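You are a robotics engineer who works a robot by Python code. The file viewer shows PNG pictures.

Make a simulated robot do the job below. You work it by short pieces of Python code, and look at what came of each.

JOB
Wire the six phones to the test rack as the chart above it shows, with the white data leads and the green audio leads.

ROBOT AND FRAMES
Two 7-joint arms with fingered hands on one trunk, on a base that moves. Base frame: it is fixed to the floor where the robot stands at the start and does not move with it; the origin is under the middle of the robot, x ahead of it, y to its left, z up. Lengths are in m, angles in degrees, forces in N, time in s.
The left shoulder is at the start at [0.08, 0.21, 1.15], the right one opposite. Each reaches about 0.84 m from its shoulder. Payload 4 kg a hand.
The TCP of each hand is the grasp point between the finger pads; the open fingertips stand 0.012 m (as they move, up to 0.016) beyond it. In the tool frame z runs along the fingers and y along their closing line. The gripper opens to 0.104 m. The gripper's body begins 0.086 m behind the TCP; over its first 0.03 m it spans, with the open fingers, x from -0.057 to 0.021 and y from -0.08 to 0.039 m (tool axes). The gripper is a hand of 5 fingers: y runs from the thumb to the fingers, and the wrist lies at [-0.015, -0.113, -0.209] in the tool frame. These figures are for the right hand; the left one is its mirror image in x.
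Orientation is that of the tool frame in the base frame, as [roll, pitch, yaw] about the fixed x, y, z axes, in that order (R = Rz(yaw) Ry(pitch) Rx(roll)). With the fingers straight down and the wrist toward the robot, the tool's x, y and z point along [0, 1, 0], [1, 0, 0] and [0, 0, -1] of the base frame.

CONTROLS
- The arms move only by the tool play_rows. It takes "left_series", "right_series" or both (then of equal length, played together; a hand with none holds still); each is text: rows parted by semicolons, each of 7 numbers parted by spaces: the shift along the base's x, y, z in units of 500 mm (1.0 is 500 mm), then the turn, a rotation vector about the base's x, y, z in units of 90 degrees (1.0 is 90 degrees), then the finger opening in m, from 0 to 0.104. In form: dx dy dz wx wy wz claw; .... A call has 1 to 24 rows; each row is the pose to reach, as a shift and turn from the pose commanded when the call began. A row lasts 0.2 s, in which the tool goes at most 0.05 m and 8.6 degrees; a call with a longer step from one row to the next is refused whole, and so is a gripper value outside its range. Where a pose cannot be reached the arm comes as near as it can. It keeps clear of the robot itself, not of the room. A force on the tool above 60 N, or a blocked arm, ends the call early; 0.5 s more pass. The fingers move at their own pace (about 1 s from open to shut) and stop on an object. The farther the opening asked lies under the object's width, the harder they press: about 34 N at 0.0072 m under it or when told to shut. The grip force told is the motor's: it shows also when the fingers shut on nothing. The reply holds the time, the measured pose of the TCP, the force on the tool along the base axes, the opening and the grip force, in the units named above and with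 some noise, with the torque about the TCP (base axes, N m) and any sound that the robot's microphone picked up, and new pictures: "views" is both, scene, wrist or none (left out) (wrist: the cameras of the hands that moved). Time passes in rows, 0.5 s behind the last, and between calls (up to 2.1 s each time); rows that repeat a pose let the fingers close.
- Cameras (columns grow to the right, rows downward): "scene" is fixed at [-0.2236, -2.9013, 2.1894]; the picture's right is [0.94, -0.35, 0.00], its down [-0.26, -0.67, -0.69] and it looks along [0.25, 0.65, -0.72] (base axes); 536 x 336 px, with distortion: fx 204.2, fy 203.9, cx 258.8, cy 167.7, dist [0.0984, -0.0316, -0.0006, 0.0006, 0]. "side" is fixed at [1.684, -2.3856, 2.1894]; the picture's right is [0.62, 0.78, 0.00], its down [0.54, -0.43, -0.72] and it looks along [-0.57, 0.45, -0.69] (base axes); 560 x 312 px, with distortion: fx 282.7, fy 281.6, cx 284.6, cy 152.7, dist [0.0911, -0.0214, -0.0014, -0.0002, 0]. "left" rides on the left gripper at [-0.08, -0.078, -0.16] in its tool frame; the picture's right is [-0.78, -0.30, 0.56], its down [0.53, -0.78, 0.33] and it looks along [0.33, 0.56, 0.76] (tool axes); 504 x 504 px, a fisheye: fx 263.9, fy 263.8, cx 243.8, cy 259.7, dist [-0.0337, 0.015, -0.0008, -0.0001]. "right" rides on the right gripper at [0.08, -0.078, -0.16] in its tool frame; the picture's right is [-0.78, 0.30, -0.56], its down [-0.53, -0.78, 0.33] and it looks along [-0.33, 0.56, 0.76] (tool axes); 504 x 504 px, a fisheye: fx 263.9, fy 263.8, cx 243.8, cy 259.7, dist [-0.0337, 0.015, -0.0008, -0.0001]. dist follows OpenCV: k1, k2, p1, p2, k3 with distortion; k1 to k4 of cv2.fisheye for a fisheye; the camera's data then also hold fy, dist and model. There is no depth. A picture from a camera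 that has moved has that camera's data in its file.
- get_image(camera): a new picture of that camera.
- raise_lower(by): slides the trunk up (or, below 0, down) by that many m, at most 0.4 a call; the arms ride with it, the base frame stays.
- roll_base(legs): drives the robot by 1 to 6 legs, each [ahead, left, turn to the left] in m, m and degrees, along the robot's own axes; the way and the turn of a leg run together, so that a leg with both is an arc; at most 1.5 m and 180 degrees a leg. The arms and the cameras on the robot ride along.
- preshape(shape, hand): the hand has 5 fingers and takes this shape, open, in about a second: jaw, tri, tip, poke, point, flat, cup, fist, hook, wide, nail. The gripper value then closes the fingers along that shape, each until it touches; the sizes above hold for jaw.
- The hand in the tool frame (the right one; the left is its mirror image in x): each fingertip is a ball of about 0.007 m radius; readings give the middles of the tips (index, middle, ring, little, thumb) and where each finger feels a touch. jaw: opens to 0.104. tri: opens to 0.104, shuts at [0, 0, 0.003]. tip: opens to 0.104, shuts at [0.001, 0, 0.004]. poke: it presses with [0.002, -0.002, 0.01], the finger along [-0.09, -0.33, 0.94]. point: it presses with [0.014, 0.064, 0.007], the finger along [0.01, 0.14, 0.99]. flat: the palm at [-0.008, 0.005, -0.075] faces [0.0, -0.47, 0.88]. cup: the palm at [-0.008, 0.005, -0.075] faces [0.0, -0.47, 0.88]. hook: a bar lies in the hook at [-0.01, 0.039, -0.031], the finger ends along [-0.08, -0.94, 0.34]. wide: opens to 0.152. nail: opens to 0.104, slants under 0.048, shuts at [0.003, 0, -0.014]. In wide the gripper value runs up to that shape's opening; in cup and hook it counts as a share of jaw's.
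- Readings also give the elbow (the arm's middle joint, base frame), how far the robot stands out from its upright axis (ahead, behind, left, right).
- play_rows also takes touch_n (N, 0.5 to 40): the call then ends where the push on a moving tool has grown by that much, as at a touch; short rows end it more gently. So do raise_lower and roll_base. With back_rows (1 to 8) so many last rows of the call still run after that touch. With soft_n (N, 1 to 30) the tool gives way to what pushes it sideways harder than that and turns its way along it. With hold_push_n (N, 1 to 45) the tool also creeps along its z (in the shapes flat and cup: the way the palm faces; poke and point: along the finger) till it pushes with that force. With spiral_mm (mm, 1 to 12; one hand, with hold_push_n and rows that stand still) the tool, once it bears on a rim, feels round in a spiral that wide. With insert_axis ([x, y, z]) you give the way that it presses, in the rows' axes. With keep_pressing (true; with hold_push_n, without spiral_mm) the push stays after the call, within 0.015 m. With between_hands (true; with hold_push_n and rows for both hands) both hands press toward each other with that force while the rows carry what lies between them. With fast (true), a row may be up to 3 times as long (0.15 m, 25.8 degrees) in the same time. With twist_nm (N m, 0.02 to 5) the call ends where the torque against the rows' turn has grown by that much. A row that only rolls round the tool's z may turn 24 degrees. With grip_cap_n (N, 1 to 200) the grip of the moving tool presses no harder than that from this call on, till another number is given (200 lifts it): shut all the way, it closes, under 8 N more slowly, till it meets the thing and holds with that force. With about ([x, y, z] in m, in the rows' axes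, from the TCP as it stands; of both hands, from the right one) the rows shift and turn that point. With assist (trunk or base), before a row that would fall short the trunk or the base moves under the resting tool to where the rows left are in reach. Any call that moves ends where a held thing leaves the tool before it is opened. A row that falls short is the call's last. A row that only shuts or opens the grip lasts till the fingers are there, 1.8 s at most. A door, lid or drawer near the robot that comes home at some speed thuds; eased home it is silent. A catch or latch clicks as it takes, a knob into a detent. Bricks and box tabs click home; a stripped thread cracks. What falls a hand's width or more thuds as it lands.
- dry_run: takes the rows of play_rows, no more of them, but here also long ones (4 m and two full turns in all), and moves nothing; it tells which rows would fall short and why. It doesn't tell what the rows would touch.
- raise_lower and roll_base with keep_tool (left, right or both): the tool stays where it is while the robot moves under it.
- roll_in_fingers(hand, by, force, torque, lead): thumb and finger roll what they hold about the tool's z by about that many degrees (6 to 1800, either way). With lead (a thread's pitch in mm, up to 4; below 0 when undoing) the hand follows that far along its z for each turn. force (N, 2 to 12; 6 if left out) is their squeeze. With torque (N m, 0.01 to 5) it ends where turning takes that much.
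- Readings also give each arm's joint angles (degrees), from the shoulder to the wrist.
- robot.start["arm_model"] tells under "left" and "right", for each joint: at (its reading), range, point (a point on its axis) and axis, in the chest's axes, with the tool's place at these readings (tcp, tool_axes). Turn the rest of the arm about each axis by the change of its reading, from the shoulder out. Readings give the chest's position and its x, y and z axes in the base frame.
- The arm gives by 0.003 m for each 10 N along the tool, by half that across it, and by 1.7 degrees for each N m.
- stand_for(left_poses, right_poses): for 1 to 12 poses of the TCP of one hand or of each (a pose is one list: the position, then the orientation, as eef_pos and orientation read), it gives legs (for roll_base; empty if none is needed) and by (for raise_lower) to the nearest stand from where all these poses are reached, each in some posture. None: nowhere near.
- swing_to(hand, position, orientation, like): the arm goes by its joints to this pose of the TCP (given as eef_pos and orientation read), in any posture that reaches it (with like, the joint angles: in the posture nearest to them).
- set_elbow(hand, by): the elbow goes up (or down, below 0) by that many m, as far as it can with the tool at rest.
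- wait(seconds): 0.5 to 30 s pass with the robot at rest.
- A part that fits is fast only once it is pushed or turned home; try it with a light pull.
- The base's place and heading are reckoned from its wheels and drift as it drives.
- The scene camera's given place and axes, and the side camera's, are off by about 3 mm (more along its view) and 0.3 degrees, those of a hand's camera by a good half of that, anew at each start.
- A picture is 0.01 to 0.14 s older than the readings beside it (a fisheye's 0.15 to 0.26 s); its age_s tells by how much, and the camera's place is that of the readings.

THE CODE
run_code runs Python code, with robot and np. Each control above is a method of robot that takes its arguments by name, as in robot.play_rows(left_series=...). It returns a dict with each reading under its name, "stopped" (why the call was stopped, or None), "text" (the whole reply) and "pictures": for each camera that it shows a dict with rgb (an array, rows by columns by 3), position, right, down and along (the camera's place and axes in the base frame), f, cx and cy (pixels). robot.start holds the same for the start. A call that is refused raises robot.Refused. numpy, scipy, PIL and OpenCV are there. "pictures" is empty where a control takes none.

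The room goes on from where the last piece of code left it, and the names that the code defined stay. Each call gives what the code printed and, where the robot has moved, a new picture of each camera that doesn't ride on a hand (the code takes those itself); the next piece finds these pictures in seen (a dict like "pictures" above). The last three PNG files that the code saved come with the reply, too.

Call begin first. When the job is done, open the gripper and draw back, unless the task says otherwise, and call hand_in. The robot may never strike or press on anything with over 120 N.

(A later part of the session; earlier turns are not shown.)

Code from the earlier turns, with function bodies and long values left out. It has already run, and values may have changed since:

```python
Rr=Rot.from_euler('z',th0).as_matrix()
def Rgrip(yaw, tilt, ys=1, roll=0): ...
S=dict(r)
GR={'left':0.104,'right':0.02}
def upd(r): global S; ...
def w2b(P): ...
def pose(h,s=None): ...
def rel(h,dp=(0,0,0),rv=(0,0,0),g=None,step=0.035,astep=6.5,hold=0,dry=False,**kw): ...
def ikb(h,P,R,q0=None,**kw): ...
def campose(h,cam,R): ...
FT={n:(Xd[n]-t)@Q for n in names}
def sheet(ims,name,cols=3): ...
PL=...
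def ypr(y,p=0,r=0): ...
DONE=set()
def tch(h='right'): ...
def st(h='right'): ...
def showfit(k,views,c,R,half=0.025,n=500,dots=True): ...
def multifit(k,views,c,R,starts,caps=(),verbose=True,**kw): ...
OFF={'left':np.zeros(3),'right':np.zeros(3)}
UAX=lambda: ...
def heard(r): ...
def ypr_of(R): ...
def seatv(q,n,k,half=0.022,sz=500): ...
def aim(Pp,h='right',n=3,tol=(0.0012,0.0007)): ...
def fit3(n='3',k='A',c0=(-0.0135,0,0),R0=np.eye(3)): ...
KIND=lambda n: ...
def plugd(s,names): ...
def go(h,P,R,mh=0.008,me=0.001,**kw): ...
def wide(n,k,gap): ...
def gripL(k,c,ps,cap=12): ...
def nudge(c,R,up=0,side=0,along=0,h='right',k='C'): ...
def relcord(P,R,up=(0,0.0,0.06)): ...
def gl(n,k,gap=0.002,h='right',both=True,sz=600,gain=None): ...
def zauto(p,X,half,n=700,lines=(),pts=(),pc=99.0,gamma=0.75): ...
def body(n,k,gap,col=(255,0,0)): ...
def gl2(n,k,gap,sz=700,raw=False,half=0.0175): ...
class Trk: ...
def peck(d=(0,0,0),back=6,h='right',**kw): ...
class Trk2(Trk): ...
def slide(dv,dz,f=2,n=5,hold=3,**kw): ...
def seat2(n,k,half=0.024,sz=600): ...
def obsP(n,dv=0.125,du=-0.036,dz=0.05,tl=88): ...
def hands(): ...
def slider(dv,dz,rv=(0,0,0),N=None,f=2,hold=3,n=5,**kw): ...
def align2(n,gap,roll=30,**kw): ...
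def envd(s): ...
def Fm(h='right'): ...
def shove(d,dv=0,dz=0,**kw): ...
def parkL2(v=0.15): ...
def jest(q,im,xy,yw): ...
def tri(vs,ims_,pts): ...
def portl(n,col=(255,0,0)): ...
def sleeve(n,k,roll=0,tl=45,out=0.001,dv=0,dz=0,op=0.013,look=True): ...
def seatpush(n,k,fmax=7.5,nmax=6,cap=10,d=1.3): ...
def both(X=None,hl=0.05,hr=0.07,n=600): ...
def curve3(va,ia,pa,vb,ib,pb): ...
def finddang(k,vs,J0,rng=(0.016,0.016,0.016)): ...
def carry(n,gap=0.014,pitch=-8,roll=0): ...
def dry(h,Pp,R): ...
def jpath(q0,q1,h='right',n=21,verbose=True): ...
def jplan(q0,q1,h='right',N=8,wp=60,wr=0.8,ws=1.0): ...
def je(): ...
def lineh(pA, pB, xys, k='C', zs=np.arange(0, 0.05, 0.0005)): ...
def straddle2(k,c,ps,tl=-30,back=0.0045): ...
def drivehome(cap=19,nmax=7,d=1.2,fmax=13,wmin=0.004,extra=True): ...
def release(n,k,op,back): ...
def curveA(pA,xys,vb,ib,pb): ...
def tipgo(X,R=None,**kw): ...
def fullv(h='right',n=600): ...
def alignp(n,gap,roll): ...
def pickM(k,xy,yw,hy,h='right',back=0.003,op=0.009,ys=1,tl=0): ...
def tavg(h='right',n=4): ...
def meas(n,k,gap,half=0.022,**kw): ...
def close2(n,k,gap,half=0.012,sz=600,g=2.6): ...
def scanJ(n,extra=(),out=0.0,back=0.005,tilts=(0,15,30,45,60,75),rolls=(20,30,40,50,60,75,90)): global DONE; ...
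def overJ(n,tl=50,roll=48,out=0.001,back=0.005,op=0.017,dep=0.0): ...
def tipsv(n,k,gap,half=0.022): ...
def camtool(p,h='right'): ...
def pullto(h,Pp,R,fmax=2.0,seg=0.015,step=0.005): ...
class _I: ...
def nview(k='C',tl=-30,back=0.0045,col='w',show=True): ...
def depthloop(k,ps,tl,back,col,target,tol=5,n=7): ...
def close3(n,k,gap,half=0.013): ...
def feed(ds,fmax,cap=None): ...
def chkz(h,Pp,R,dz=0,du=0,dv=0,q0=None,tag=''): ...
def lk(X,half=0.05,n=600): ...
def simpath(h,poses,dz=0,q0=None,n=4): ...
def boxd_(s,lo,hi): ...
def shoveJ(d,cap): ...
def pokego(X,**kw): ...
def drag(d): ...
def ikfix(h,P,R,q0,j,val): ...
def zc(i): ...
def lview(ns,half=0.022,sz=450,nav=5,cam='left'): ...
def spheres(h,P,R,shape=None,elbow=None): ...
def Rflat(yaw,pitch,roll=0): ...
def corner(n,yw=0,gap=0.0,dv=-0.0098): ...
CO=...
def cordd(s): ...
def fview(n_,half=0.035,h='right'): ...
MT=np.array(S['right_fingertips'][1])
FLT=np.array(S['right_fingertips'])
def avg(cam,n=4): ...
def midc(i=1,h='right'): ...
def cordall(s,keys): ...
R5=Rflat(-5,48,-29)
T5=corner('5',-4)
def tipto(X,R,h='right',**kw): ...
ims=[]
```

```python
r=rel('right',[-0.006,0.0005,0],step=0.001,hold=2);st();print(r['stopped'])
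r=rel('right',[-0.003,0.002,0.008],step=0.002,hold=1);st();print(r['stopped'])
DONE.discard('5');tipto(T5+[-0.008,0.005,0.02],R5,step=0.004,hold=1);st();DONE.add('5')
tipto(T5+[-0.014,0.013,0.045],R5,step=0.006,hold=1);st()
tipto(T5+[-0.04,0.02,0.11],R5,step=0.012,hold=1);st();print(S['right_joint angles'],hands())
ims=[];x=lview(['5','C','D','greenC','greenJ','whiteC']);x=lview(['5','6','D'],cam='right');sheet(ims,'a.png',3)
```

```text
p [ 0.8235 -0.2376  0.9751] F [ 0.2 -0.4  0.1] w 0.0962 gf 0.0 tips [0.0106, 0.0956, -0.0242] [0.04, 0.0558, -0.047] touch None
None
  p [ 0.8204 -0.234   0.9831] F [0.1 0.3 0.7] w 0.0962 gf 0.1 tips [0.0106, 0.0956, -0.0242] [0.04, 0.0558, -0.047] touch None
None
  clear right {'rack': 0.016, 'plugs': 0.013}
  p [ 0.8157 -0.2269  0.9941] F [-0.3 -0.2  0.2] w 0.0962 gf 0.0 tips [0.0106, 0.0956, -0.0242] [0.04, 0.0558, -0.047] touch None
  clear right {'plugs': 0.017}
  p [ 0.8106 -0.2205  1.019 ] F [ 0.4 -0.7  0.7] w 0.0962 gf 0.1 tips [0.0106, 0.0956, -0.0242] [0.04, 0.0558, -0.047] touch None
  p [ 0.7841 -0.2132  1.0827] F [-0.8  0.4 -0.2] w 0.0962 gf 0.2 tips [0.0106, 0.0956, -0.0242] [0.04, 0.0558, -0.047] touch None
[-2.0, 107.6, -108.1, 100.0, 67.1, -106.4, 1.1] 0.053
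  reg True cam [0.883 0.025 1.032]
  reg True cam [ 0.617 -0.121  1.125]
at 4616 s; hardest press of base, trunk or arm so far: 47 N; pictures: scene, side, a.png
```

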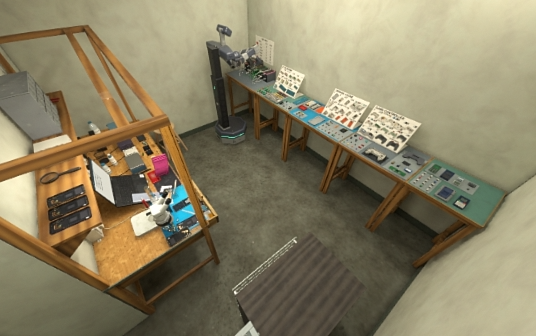

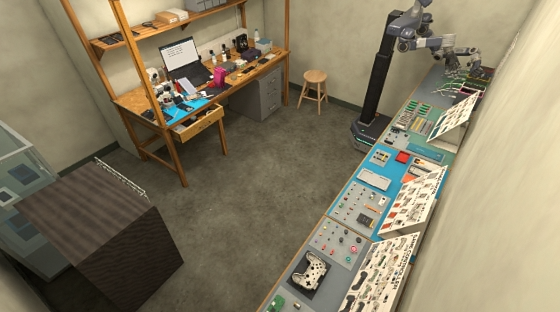

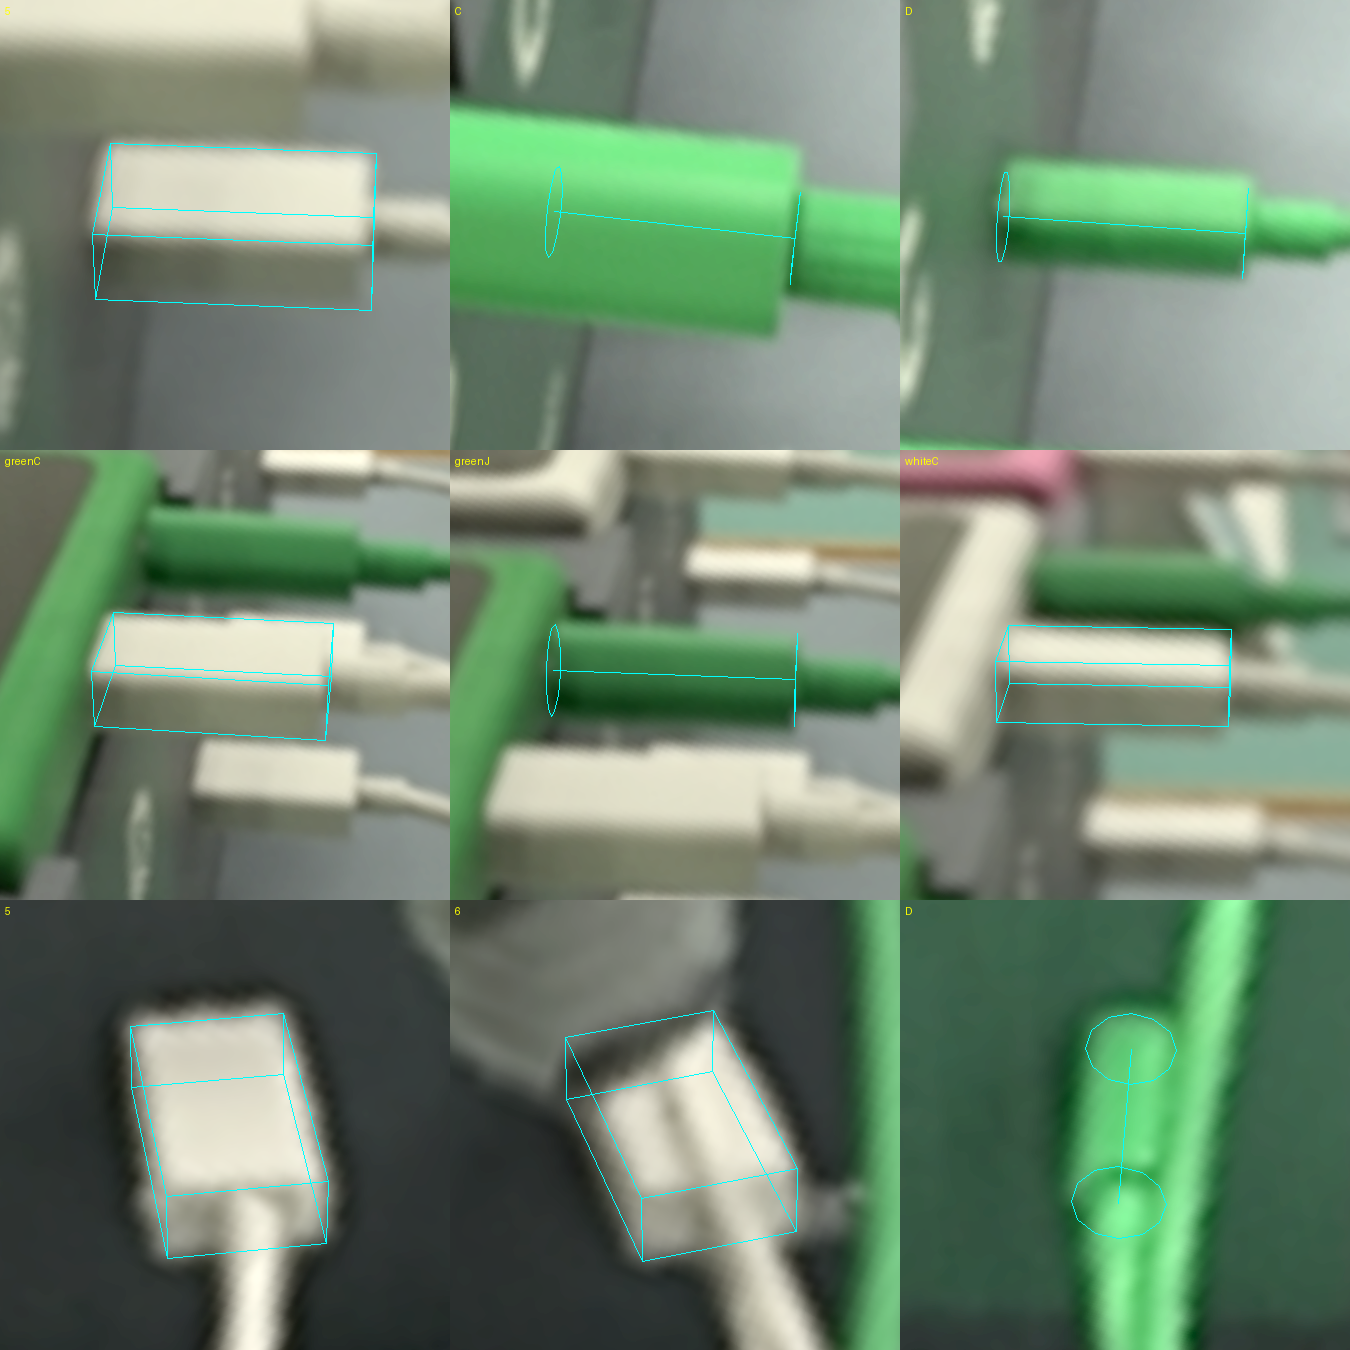

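```python
CO['blueC']=[(0.878,0.0995,0.961),(0.855,0.098,0.955),(0.83,0.102,0.925),(0.815,0.102,0.895),(0.80,0.097,0.88),(0.77,0.10,0.856)]
CO['redC']=[(0.878,0.195,0.961),(0.84,0.195,0.925),(0.815,0.193,0.88),(0.80,0.2,0.86)]
CO['one']=[(0.874,0.2036,0.898),(0.84,0.2,0.885),(0.815,0.19,0.865),(0.73,0.135,0.853)]
DONE.discard('3');T3=corner('3',-7)
def Rfl(h,yaw,pitch,roll,up):
    ys=(1 if h=='right' else -1)*(-1 if up else 1)
    return ypr(yaw)@ypr(0,0,roll)@Rgrip(0,90-pitch,ys)@ypr(0,0,40.5)
qr=np.array(S['right_joint angles'],float);ql=np.array(S['left_joint angles'],float)
for h,up in (('right',0),('right',1),('left',0),('left',1)):
    sx=np.array([1 if h=='right' else -1,1,1]);res_=[]
    for yw in (-25,-15,-5,5,15):
        for pt in (30,40,50):
            for ro in (-15,-30,-45,-60):
                R=Rfl(h,yw,pt,ro,up);P=T3+[0.003,0,0]-R@(MT*sx);s=spheres(h,P,R,shape='flat');ev=envd(s);c=cordall(s,['blueC','blueJ','redC','one'])
                tips=P+(FLT*sx)@R.T;cp=FT['3']+[-0.013,0.002,0];own=min(np.linalg.norm(np.maximum(0,np.abs(tips[i]-cp)-[0.013,0.009,0.004]))-0.007 for i in (0,2,3))
                res_.append((min(c,ev['plugs'],ev['rack'],own,ev['table']-0.005),yw,pt,ro,c,ev['plugs'],ev['rack'],own))
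    res_.sort(reverse=True);print(h,'thumb up' if up else 'thumb down')
    for r_ in res_[:7]:
        R=Rfl(h,*r_[1:4],up);P=T3-R@(MT*sx);best=None
        seeds=[qr,[-20,60,-66,50,30,-40,-30],[-40,40,0,60,-40,-60,-60],[-30,50,-20,60,0,-30,90],[-30,50,20,60,-90,30,0]] if h=='right' else [ql,[30,30,0,90,0,-40,0],[30,30,0,90,-60,-40,90],[40,50,-40,80,80,-60,-60],[20,20,20,90,-90,30,0]]
        for seed in seeds:
            q,e,m,pts=ikb(h,P,R,np.array(seed,float),it=70);key=(e<0.002,pts[3,1]<0.25,m)
            if best is None or key>best[4]: best=(q,e,m,pts,key)
        print('  ',np.round(r_,3),'e',round(best[1],3),'m',round(best[2]),best[0].round(),best[3][3].round(2))
DONE.add('3')
```

```text
right thumb down
   [  0.007 -15.     40.    -45.      0.008   0.023   0.009   0.007] e 0.366 m 3 [-91.  71. -98.   5.  44. -90. -44.] [ 0.43 -0.05  1.13]
   [  0.007 -25.     30.    -45.      0.007   0.024   0.01    0.008] e 0.417 m 3 [ -97.   66. -100.    5.   44.  -92.  -41.] [ 0.4  -0.06  1.11]
   [  0.007 -25.     40.    -30.      0.013   0.007   0.009   0.01 ] e 0.335 m 3 [-88.  74. -95.   5.  47. -91. -28.] [ 0.44 -0.04  1.15]
   [  0.006 -15.     40.    -30.      0.006   0.008   0.01    0.01 ] e 0.204 m 3 [-77.  77. -88.   5.  35. -87. -25.] [ 0.5  -0.05  1.16]
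   [  0.005  -5.     40.    -45.      0.005   0.024   0.011   0.007] e 0.24 m 3 [-81.  74. -91.   5.  32. -86. -40.] [ 0.48 -0.05  1.15]
   [  0.005 -25.     30.    -30.      0.005   0.011   0.012   0.011] e 0.301 m 3 [-88.  71. -95.   5.  39. -89. -21.] [ 0.44 -0.05  1.13]
   [  0.005  -5.     50.    -45.      0.009   0.023   0.005   0.006] e 0.333 m 3 [-87.  74. -96.   5.  44. -89. -49.] [ 0.45 -0.04  1.15]
right thumb up
   [  0.009  -5.     40.    -15.      0.013   0.024   0.014   0.009] e 0.191 m 3 [ -76.   73. -102.    5.   58.  -69. -169.] [ 0.5  -0.06  1.15]
   [  0.009 -15.     40.    -15.      0.021   0.024   0.012   0.009] e 0.288 m 3 [ -83.   73. -101.    5.   63.  -74. -169.] [ 0.47 -0.05  1.14]
   [  0.009 -25.     40.    -15.      0.021   0.019   0.011   0.009] e 0.36 m 3 [ -88.   72. -102.    5.   67.  -79. -169.] [ 0.45 -0.05  1.14]
   [  0.008  -5.     50.    -15.      0.013   0.024   0.01    0.008] e 0.229 m 3 [ -76.   76. -101.    5.   69.  -73. -169.] [ 0.5  -0.05  1.16]
   [  0.008  -5.     30.    -15.      0.012   0.024   0.018   0.01 ] e 0.184 m 3 [ -77.   69. -101.    5.   44.  -64. -169.] [ 0.49 -0.06  1.13]
   [  0.008 -15.     30.    -15.      0.02    0.024   0.016   0.01 ] e 0.286 m 3 [ -85.   69. -103.    5.   55.  -72. -169.] [ 0.46 -0.05  1.12]
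   [  0.008 -25.     30.    -15.      0.023   0.023   0.014   0.01 ] e 0.371 m 3 [ -90.   68. -104.    5.   61.  -77. -169.] [ 0.43 -0.05  1.12]
left thumb down
   [  0.011  -5.     40.    -15.      0.013   0.021   0.011   0.011] e 0.0 m 40 [  61.    8.  -35.  107.   33.  -71. -108.] [0.42 0.12 0.93]
   [  0.01   -5.     30.    -15.      0.012   0.023   0.016   0.012] e 0.0 m 39 [  53.   -3.  -22.  108.   39.  -59. -120.] [0.39 0.07 0.93]
   [  0.01  -15.     30.    -15.      0.02    0.022   0.014   0.012] e 0.0 m 43 [  60.    6.  -27.  101.   50.  -67. -129.] [0.41 0.1  0.93]
   [  0.01  -25.     30.    -15.      0.016   0.021   0.013   0.012] e 0.0 m 40 [  53.   14.  -19.   92. -123.   75.   43.] [0.44 0.13 0.93]
   [  0.01  -15.     40.    -15.      0.021   0.019   0.01    0.011] e 0.0 m 40 [  67.   17.  -41.  100.   46.  -74. -115.] [0.43 0.16 0.94]
   [  0.008  -5.     40.    -30.      0.016   0.024   0.011   0.008] e 0.0 m 41 [  61.   10.  -29.   99.   48.  -74. -108.] [0.42 0.12 0.93]
   [  0.007   5.     50.    -15.      0.007   0.022   0.009   0.009] e 0.0 m 35 [ 65.  16. -49. 109.  25. -80. -85.] [0.43 0.16 0.94]
left thumb up
   [  0.007 -25.     50.    -30.      0.007   0.007   0.008   0.01 ] e 0.0 m 30 [ 69.  35. -56.  95.  75. -85.  79.] [0.46 0.24 0.98]
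   [  0.006 -25.     30.    -15.      0.006   0.017   0.018   0.013] e 0.0 m 37 [ 15.  -0.  14. 109.  55. -78.  48.] [0.4  0.08 0.93]
   [  0.006 -25.     40.    -15.      0.006   0.006   0.015   0.012] e 0.0 m 30 [ 56.  10. -33. 109.  50. -85.  61.] [0.43 0.12 0.93]
   [  0.003 -25.     40.    -30.      0.003   0.013   0.012   0.011] e 0.0 m 28 [ 64.  18. -39. 100.  66. -87.  69.] [0.44 0.16 0.94]
   [  0.001 -25.     40.    -45.      0.001   0.018   0.01    0.008] e 0.0 m 28 [ 68.  24. -43.  90.  81. -87.  74.] [0.45 0.19 0.95]
   [  0.001 -25.     30.    -30.      0.001   0.021   0.016   0.011] e 0.0 m 31 [ 56.   6. -24. 103.  65. -84.  58.] [0.42 0.1  0.93]
   [ -0.    -25.     50.    -45.      0.008   0.013  -0.      0.007] e 0.0 m 21 [ 59.  33. -39.  83.  81. -94.  77.] [0.49 0.22 0.97]
at 4616 s; hardest press of base, trunk or arm so far: 47 N; pictures: none, as the robot has not moved
```

```python
go('right',[0.76,-0.36,1.10],Rflat(10,45,-5),step=0.03,hold=1);print(S['right_joint angles'],hands())
upd(robot.preshape(shape='nail',hand='right'));GR['right']=0.03;rel('right',g=0.03,hold=2)
go('right',[0.78,-0.28,1.09],Rgrip(10,45,1),step=0.03,hold=1);print(S['right_joint angles'],hands(),w2b(S['right_elbow']))
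R3f=Rfl('left',-9,35,-15,0);MTL=MT*[-1,1,1]
pl=[(np.array([0.95,-0.02,1.08]),Rgrip(-10,58,-1)),(np.array([0.86,0.10,1.09]),Rgrip(15,58,-1)),(T3+[-0.05,0.025,0.13]-R3f@MTL,R3f),(T3+[-0.02,0.012,0.045]-R3f@MTL,R3f),(T3-R3f@MTL,R3f)]
simpath('left',pl)
```

```text
[65.1, 97.0, -78.2, 134.7, 60.2, -77.9, -27.7] 0.163
[73.3, 72.9, -73.9, 119.3, 97.8, -58.0, -76.6] 0.18 [ 0.4656 -0.6087  1.1322]
[ 0.95 -0.02  1.08] e 0.0 m 54 [ 43.  56. -56.  92.  75. -58. -92.] elb [0.59 0.26 1.05] {'wall': 0.021}
[0.86 0.1  1.09] e 0.0 m 26 [ 65.  42. -57. 121.  52. -69. -71.] elb [0.49 0.27 1.  ] {'wall': -0.001}
[0.789 0.236 1.025] e 0.0 m 24 [  71.   21.  -32.  122.   50.  -91. -100.] elb [0.44 0.18 0.94] {}
[0.819 0.223 0.94 ] e 0.0 m 26 [  55.    8.  -20.  113.   41.  -78. -115.] elb [0.42 0.11 0.93] {}
[0.839 0.211 0.895] e 0.0 m 36 [  48.    5.  -17.  105.   39.  -69. -119.] elb [0.42 0.1  0.93] {}
at 4624 s; hardest press of base, trunk or arm so far: 47 N; pictures: scene, side
```

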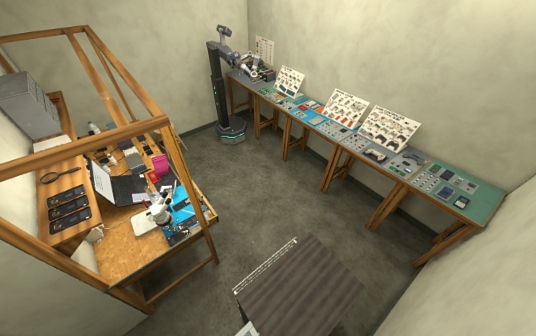

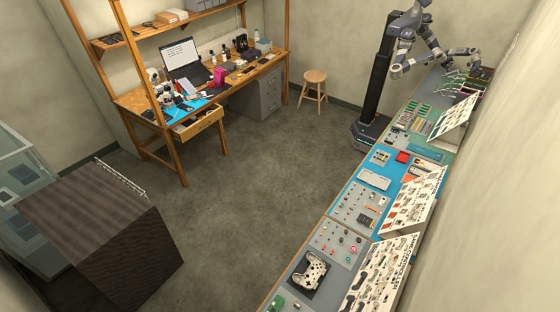

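```python
for P_,R_ in [(np.array([0.96,-0.05,1.07]),Rgrip(-2,60,-1)),(np.array([0.88,0.06,1.06]),Rgrip(20,60,-1)),pl[2]]:
    go('left',P_,R_,step=0.025,hold=1);print(S['left_joint angles'],w2b(S['left_elbow']).round(3),hands(),(Rr.T@np.array(S['left_contact_force'])).round(1))
upd(robot.preshape(shape='flat',hand='left'));GR['left']=0.104;rel('left',g=0.104,hold=3);print(S['left_fingertips'])
MTL=np.array(S['left_fingertips'][1])
for cam in ([0.875,-0.02,1.04],[0.87,-0.04,1.05],[0.86,-0.02,1.06]):
    for Ro in (Rgrip(28,62,1,-16),Rgrip(40,55,1,-16)):
        print(cam);simpath('right',[(campose('right',cam,Ro),Ro)])
```

```text
[21.8, 40.4, -32.2, 95.7, 47.2, -64.9, -88.7] [0.585 0.161 0.987] 0.184 [ 0.8 -0.8 -0.6]
[32.3, 21.4, -30.6, 120.4, 27.2, -71.9, -78.8] [0.488 0.146 0.941] 0.227 [-0.6  0.4 -0.5]
[56.9, 18.4, -15.7, 122.0, 47.2, -95.0, -104.1] [0.458 0.157 0.935] 0.387 [0.3 0.2 0.4]
[[-0.0117, 0.0971, -0.0253], [0.0114, 0.1062, -0.0208], [0.033, 0.0975, -0.0237], [0.0536, 0.0739, -0.0348], [-0.0395, 0.0573, -0.047]]
[0.875, -0.02, 1.04]
[0.998 0.129 1.014] e 0.0 m 28 [ -22.   73.  -54.   30.   75.  -37. -116.] elb [ 0.68 -0.25  1.13] {}
[0.875, -0.02, 1.04]
[0.967 0.146 0.993] e 0.0 m 19 [ -27.   75.  -46.   21.   81.  -49. -130.] elb [ 0.67 -0.22  1.14] {'rack': 0.012, 'hand': 0.03}
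[0.87, -0.04, 1.05]
[0.993 0.109 1.024] e 0.0 m 37 [ -17.   72.  -57.   39.   73.  -39. -110.] elb [ 0.68 -0.27  1.13] {}
[0.87, -0.04, 1.05]
[0.962 0.126 1.003] e 0.0 m 29 [ -21.   73.  -50.   31.   80.  -50. -124.] elb [ 0.68 -0.25  1.13] {'rack': 0.022}
[0.86, -0.02, 1.06]
[0.983 0.129 1.034] e 0.0 m 36 [ -19.   73.  -58.   38.   71.  -39. -107.] elb [ 0.68 -0.26  1.13] {}
[0.86, -0.02, 1.06]
[0.952 0.146 1.013] e 0.0 m 29 [ -24.   74.  -51.   31.   79.  -50. -121.] elb [ 0.68 -0.24  1.14] {'hand': 0.013}
at 4636 s; hardest press of base, trunk or arm so far: 47 N; pictures: scene, side
```

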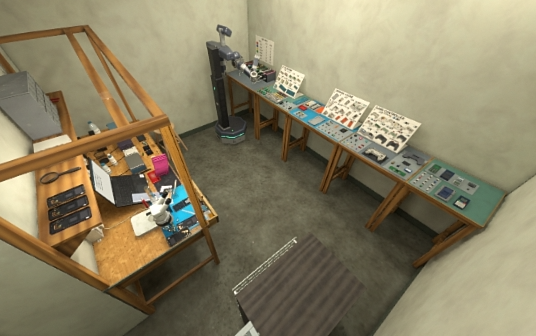

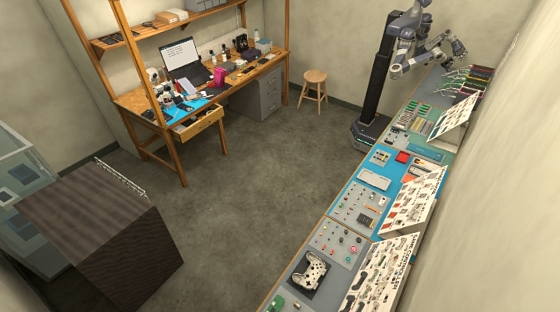

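```python
def tiptoL(X,R,**kw): return go('left',np.array(X)-R@MTL-OFF['left'],R,**kw)
tiptoL(T3+[-0.022,0.012,0.045],R3f,step=0.01,hold=2);st('left');print(w2b(S['left_elbow']).round(3))
Ro=Rgrip(26,64,1,-16);Po=campose('right',[0.875,-0.022,1.04],Ro)
go('right',Po+[-0.04,-0.12,0.05],Rgrip(18,58,1,-8),step=0.03,hold=0)
go('right',Po,Ro,step=0.02,hold=2);print(hands(),S['right_joint angles'])
ims=[];T=fview('3',0.06,h='left');sheet(ims,'a.png',2)
```

```text
p [0.8187 0.221  0.9399] F [0.  0.2 0.1] w 0.0959 gf 0.1 tips [-0.0117, 0.0971, -0.0253] [-0.0407, 0.0565, -0.0473] touch None
[0.422 0.108 0.927]
0.057 [-17.2, 76.9, -73.4, 35.6, 86.7, -30.2, -108.6]
  reg True True mid tip - socket [-53.4   8.4  43.9] OFF [-0.0003  0.0028 -0.0005]
at 4645 s; hardest press of base, trunk or arm so far: 47 N; pictures: scene, side, a.png
```

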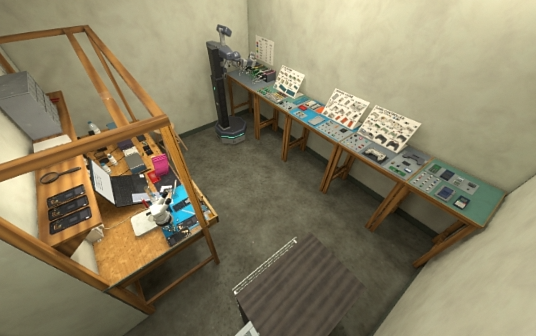

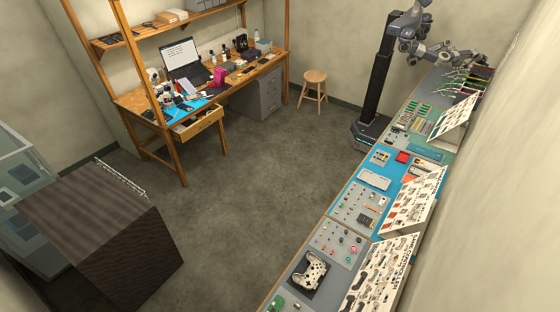

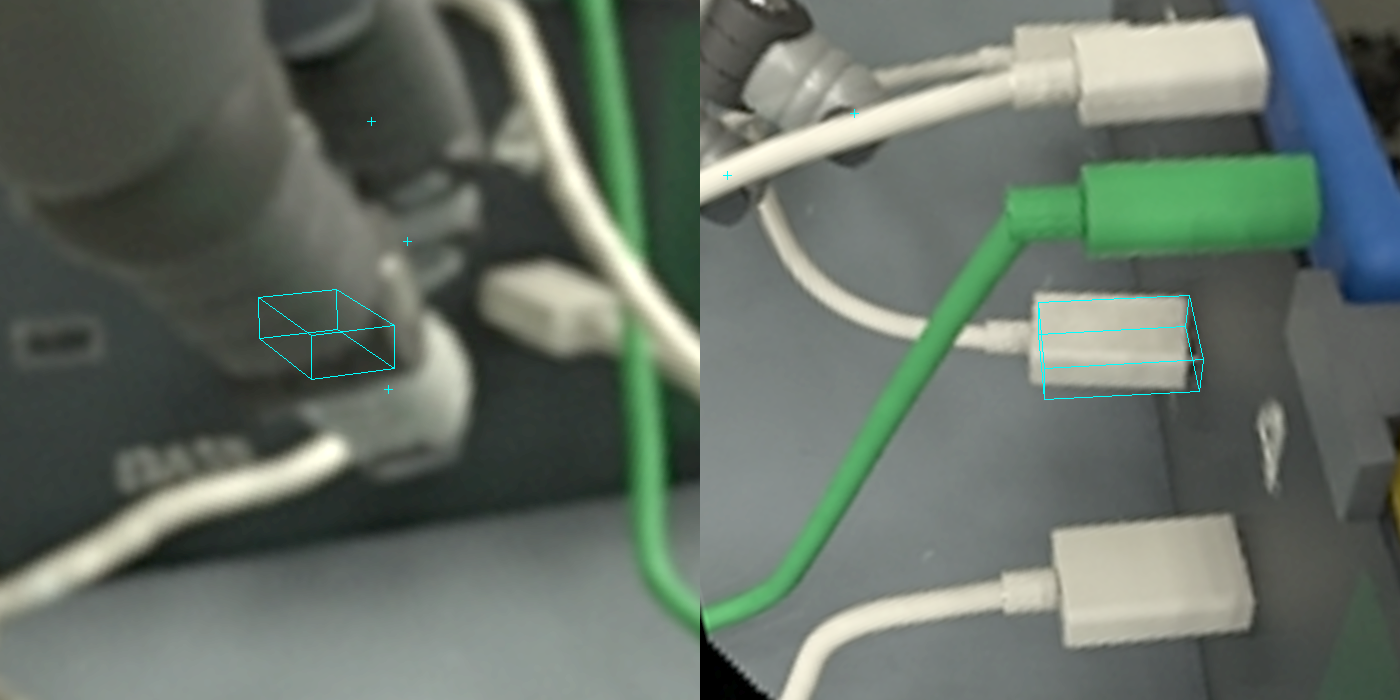

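```python
def shoveL(d,dv=0,dz=0,**kw):
    r=rel('left',np.array([d,dv,dz])*1e-3,step=0.0006,hold=3,**kw);print('  shove',d,'F',Fm('left').round(1),'snap' if heard(r) else '',midc(1,'left'),[i for i,t in enumerate(tch('left') or []) if t]);return r
d=T3+[-0.007,0,0]-T;print(d)
rel('left',d*[0.5,0.85,0.6],step=0.004,hold=1);st('left')
rel('left',d*[0.5,0.15,0.4],step=0.002,hold=2);st('left')
ims=[];T=fview('3',0.035,h='left')
e=T3-T;print((e*1e3).round(1));sheet(ims,'a.png',2)
```

```text
[ 0.0121 -0.014  -0.0439]
  p [0.825  0.2104 0.9134] F [0.3 0.2 0.6] w 0.0959 gf 0.0 tips [-0.0117, 0.0971, -0.0253] [-0.0407, 0.0565, -0.0473] touch None
  p [0.8322 0.2062 0.8952] F [-0.1 -0.  -0.1] w 0.0959 gf 0.0 tips [-0.0117, 0.0971, -0.0253] [-0.0407, 0.0565, -0.0473] touch None
  reg True True mid tip - socket [-40.9  -8.1  -0.1] OFF [-0.0004  0.0027 -0.0006]
[6.6 2.4 0.1]
at 4651 s; hardest press of base, trunk or arm so far: 47 N; pictures: scene, side, a.png
```

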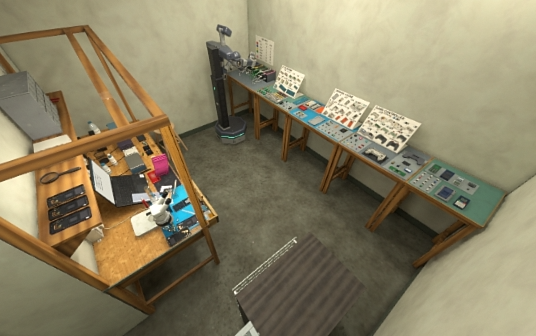

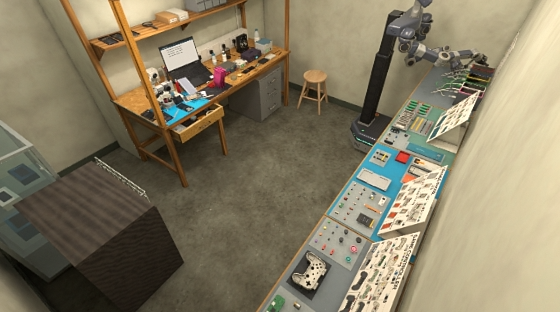

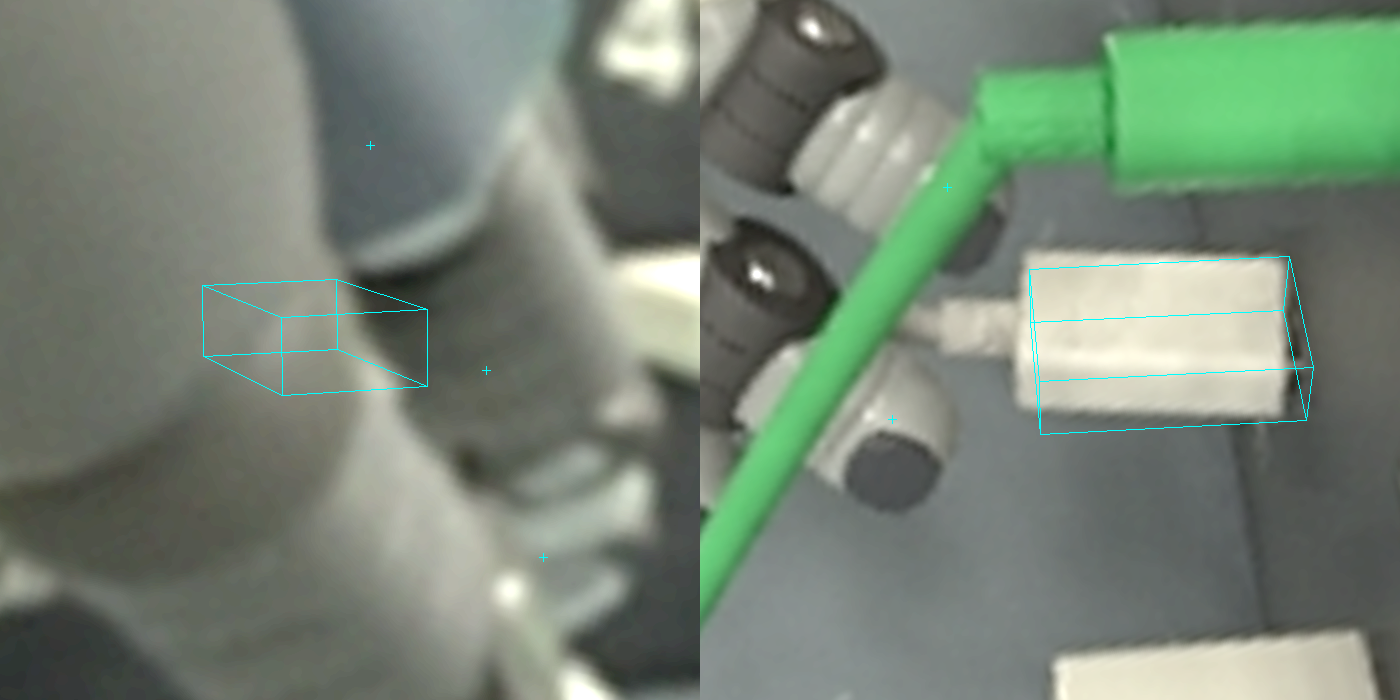

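```python
rel('left',[0.002,0.0026,0.0003],step=0.001,hold=2);st('left')
for i in range(7):
    r=shoveL(1.2)
    if Fm('left')[0]<-1.8 or np.abs(Fm('left')[1:]).max()>1.5 or r['stopped']: break
ims=[];T=fview('3',0.03,h='left');sheet(ims[1:],'a.png',1)
```

```text
p [0.8338 0.2101 0.896 ] F [-0.2  0.4 -0.3] w 0.0959 gf 0.0 tips [-0.0117, 0.0971, -0.0253] [-0.0407, 0.0565, -0.0473] touch None
  shove 1.2 F [-0.1 -0.2 -0.2]  None []
  shove 1.2 F [0.  0.1 0.3]  None []
  shove 1.2 F [ 0.1 -0.3 -0. ]  None []
  shove 1.2 F [-0.  -0.1 -0.3]  None []
  shove 1.2 F [-0.4 -0.2  0.5]  [6.6 0.7 0.3] [1]
  shove 1.2 F [-1.7 -0.3  0.5]  [6.2 1.9 0. ] [1]
  shove 1.2 F [-3.5 -0.3  0.3]  [6.3 1.3 0.5] [1]
  reg True True mid tip - socket [-33.7  -6.3  -0.9] OFF [-0.0005  0.0022 -0.0006]
at 4662 s; hardest press of base, trunk or arm so far: 47 N; pictures: scene, side, a.png
```

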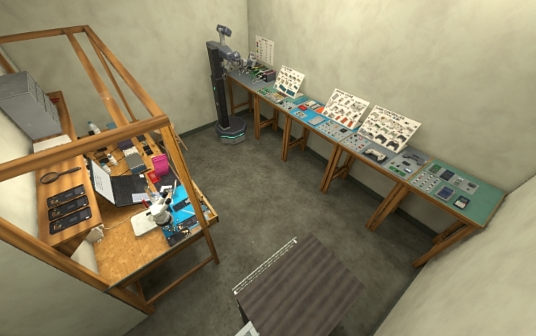

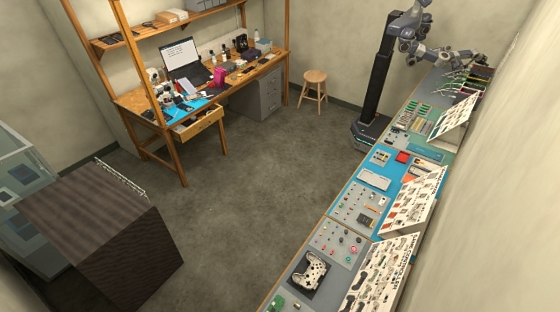

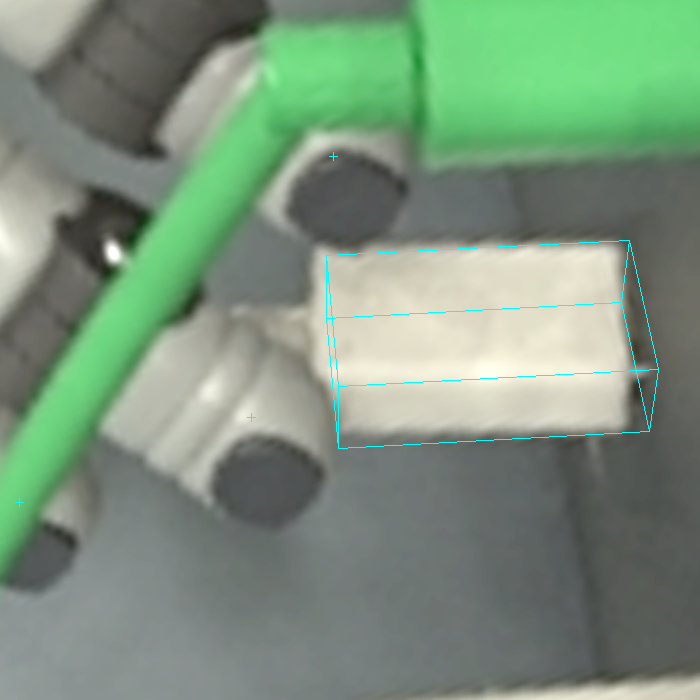

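```python
ims=[]
for i in range(4):
    F=Fm('left')
    r=shoveL(1.0 if F[0]>-6.5 else 0.3,-0.6,float(np.clip(F[2]*0.25,-0.4,0.4)) if abs(F[2])>0.8 else 0)
    if i%2: fview('3',0.03,h='left')
    if Fm('left')[0]<-9 or np.abs(Fm('left')[1:]).max()>3 or r['stopped'] or midc(1,'left') is None: break
if i%2==0: fview('3',0.03,h='left')
sheet(ims[1::2],'a.png',2)
```

```text
shove 1.0 F [-4.  -0.4 -0.3]  [ 4.   1.4 -0.2] [1]
  shove 1.0 F [-4.5 -0.8 -0.3]  [4.6 1.9 0.5] [1]
  reg True True mid tip - socket [-30.6  -6.8  -0.7] OFF [-0.0006  0.0023 -0.0008]
  shove 1.0 F [-2.2 -2.   0.2]  [1.4 5.5 1. ] [1]
  shove 1.0 F [-1.3 -2.4  0.5]  [0.5 6.5 1.5] [1]
  reg True True mid tip - socket [-29.7  -9.1   0.4] OFF [-0.0008  0.0018 -0.0009]
at 4669 s; hardest press of base, trunk or arm so far: 47 N; pictures: scene, side, a.png
```

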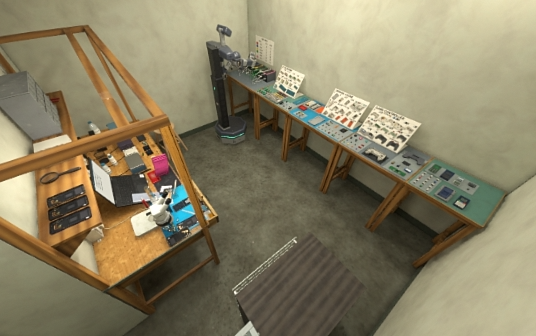

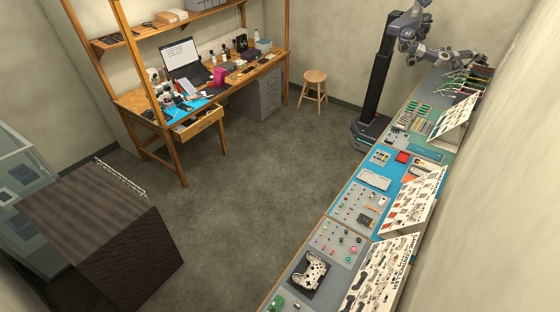

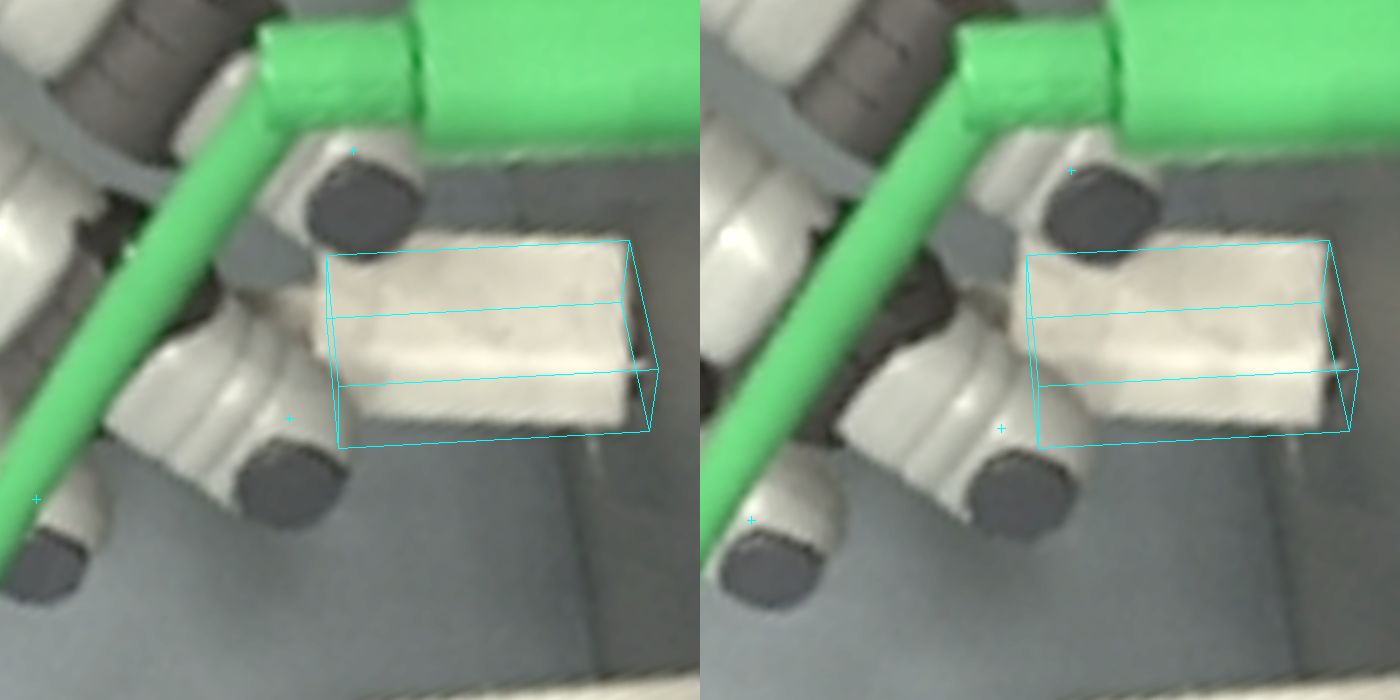

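```python
r=rel('left',[-0.002,-0.002,0],step=0.001,hold=1);st('left')
r=rel('left',[-0.010,-0.001,0],step=0.002,hold=1);st('left')
r=rel('left',[0,0.002,0.026],step=0.004,hold=2);st('left')
ims=[];T=fview('3',0.05,h='left');xl,xr=fview.x
for x in (xl,xr): x['abs']=False
c3,R3=multifit('A',[xr],FT['3']+[-0.0145,0.002,0],ypr(-8),[((0,0,0),(a,0,0)) for a in (-3,0,3)],caps=(),sp=(0.001,0.001,0.0005),sa=(3,1.5,1.5),srs=(0.002,0.0013,0.001,0.0008))
print('front face at',((c3+R3[:,0]*PL['A']['L']/2-FT['3'])*1e3).round(1),ypr_of(R3))
ims=ims[1:]+showfit('A',[xr],c3,R3,n=700);sheet(ims,'a.png',2)
CO['three']=[(0.866,0.121,0.897),(0.856,0.125,0.895),(0.845,0.132,0.891),(0.838,0.143,0.885),(0.832,0.175,0.87)]
res_=[];DONE.discard('3');T3b=corner('3',-8,dv=0.0098)+[-0.001,0,0]
FLL=np.array(S['left_fingertips'])
for yw in (-35,-25,-15,-5):
    for pt in (35,42,50):
        for ro in (15,5,-5,-15):
            R=Rfl('left',yw,pt,ro,0);o=[]
            for X in (T3b,T3b+[0.004,-0.005,0]):
                P=X-R@MTL;s=spheres('left',P,R);ev=envd(s);tips=P+FLL@R.T;cp=FT['3']+[-0.013,0.002,0];own=min(np.linalg.norm(np.maximum(0,np.abs(tips[i]-cp)-[0.013,0.009,0.004]))-0.007 for i in (0,2,3))
                far=s[np.linalg.norm(s[:,:3]-X,axis=1)>0.012]
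                o.append([cordall(s,['blueC','blueJ','redC','one']),cordall(far,['three']),ev['plugs'],ev['rack'],own,ev['wall']])
            o=np.min(o,0);res_.append((min(o[0],o[1]+0.004,*o[2:]),yw,pt,ro,*o))
res_.sort(reverse=True);DONE.add('3')
for r_ in res_[:8]:
    R=Rfl('left',*r_[1:4],0);q,e,m,pts=ikb('left',T3b-R@MTL,R,it=80);print(np.round(r_,3),round(e,3),round(m),q.round(),pts[3].round(2))
```

```text
p [0.8417 0.2043 0.8957] F [-0.1 -1.3 -0.1] w 0.0959 gf 0.0 tips [-0.0117, 0.0971, -0.0253] [-0.0407, 0.0565, -0.0473] touch [None, [0.0129, 0.1018, -0.0163], None, None, None]
  p [0.8326 0.2028 0.8945] F [-0.2 -0.8 -0.2] w 0.0959 gf 0.1 tips [-0.0117, 0.0971, -0.0253] [-0.0407, 0.0565, -0.0473] touch None
  p [0.8314 0.2068 0.9226] F [-0.3  0.   0.3] w 0.0959 gf 0.1 tips [-0.0117, 0.0971, -0.0253] [-0.0407, 0.0565, -0.0473] touch None
  reg True True mid tip - socket [-40.3  -7.2  27.4] OFF [-0.0005  0.0021 -0.0003]
fit A c [0.8934 0.116  0.8976] ypr [-7.1  0.4  1.1] score 18.4 inl 91 / 93
front face at [-1.3  0.7 -0.2] [-7.1  0.4  1.1]
[  0.005 -25.     42.     15.      0.005   0.003   0.006   0.011   0.011   0.073] 0.0 39 [  63.   15.  -43.  108.   29.  -71. -133.] [0.44 0.15 0.94]
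[  0.004 -25.     42.      5.      0.004   0.003   0.014   0.009   0.011   0.057] 0.0 41 [  65.   21.  -43.  102.   39.  -74. -129.] [0.44 0.18 0.94]
[  0.004 -25.     42.     -5.      0.004   0.003   0.023   0.005   0.01    0.026] 0.0 39 [  66.   25.  -43.   95.   49.  -76. -126.] [0.45 0.2  0.95]
[  0.004 -15.     50.     15.      0.011  -0.      0.005   0.006   0.009   0.121] 0.0 35 [  52.   19.  -43.  111.   11.  -80. -111.] [0.46 0.16 0.94]
[  0.004 -25.     50.     15.      0.011   0.004   0.004   0.006   0.009   0.086] 0.0 38 [  63.   25.  -52.  107.   25.  -77. -119.] [0.46 0.2  0.95]
[  0.004 -15.     35.     15.      0.013  -0.      0.008   0.013   0.012   0.1  ] 0.0 34 [  46.    2.  -22.  113.   23.  -61. -134.] [0.4  0.09 0.93]
[  0.003 -15.     50.      5.      0.02   -0.001   0.014   0.003   0.009   0.099] 0.0 34 [  58.   23.  -44.  106.   24.  -81. -109.] [0.46 0.19 0.95]
[  0.003 -15.     42.     15.      0.012  -0.001   0.007   0.01    0.011   0.109] 0.0 34 [  51.    9.  -33.  113.   15.  -70. -123.] [0.43 0.12 0.93]
at 4675 s; hardest press of base, trunk or arm so far: 47 N; pictures: scene, side, a.png
```

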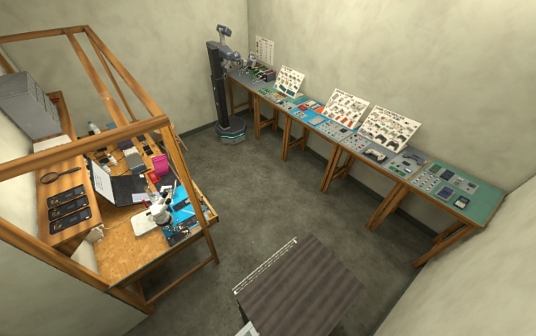

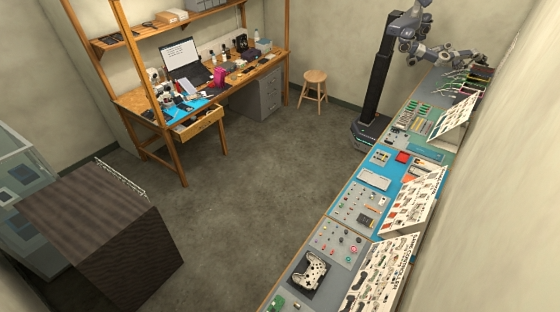

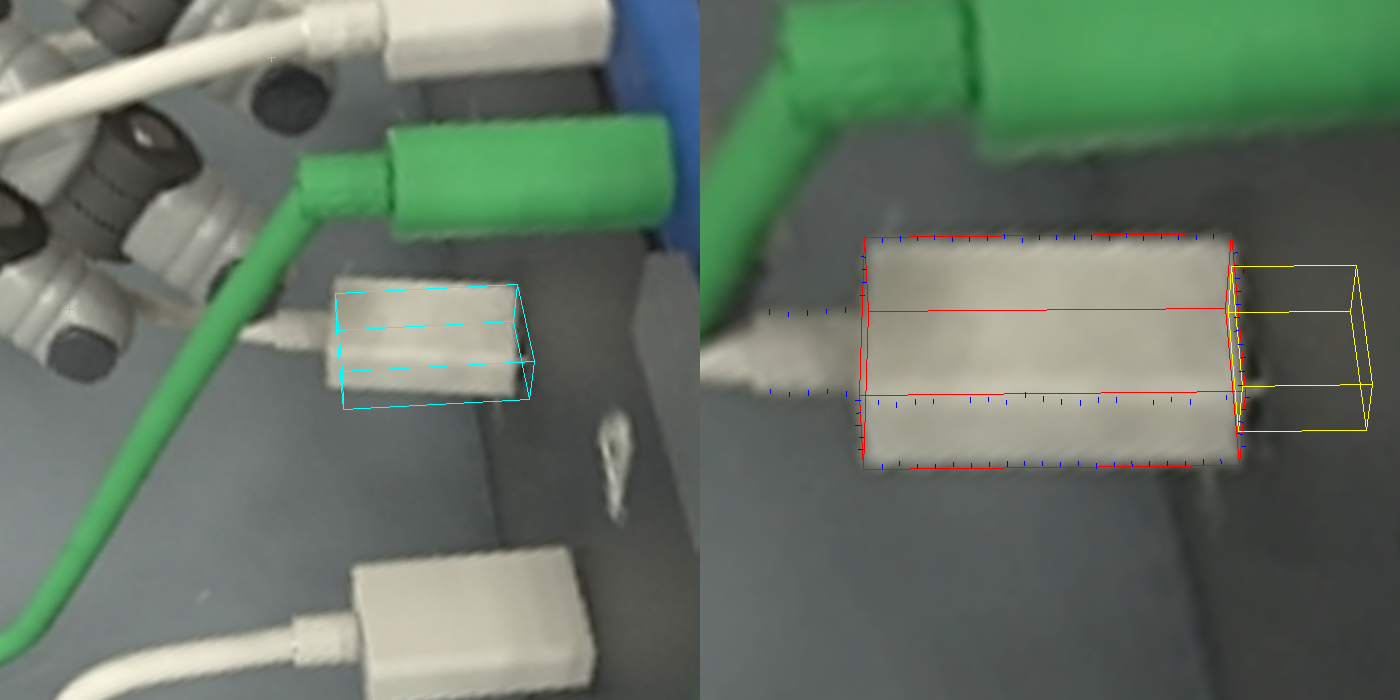

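```python
R3g=Rfl('left',-21,42,6,0);T3b=corner('3',-7,dv=0.0098)+[-0.0013,0.0007,0]
DONE.discard('3')
tiptoL(T3b+[-0.008,0.003,0.032],R3g,step=0.004,astep=2.5,hold=2);st('left');print(hands(),w2b(S['left_elbow']).round(3))
ims=[];T=fview('3',0.04,h='left')
d=T3b+[-0.003,0.002,0]-T;print(d)
rel('left',d*[0.6,1,0.6],step=0.003,hold=1);st('left')
rel('left',d*[0.4,0,0.4],step=0.002,hold=2);st('left');DONE.add('3')
T=fview('3',0.04,h='left');print(((T3b-T)*1e3).round(1));sheet(ims[2:],'a.png',2)
```

```text
p [0.8571 0.2296 0.9672] F [-0.2 -0.1  0.4] w 0.0959 gf 0.1 tips [-0.0117, 0.0971, -0.0253] [-0.0407, 0.0565, -0.0473] touch None
0.048 [0.456 0.151 0.937]
  reg True True mid tip - socket [-38.1  17.1  32.9] OFF [-0.0005  0.0023  0.0003]
[ 0.002  -0.0006 -0.0329]
  p [0.8586 0.2294 0.9467] F [ 1.4  0.4 -0.4] w 0.0959 gf 0.1 tips [-0.0117, 0.0971, -0.0253] [-0.0407, 0.0565, -0.0473] touch None
  p [0.8583 0.2291 0.9336] F [-0.2 -0.1  0.2] w 0.0959 gf 0.0 tips [-0.0117, 0.0971, -0.0253] [-0.0407, 0.0565, -0.0473] touch None
  reg True True mid tip - socket [-37.7  17.4  -1.4] OFF [-0.0007  0.0028  0.0003]
[ 4.5 -2.9  1.4]
at 4684 s; hardest press of base, trunk or arm so far: 47 N; pictures: scene, side, a.png
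```

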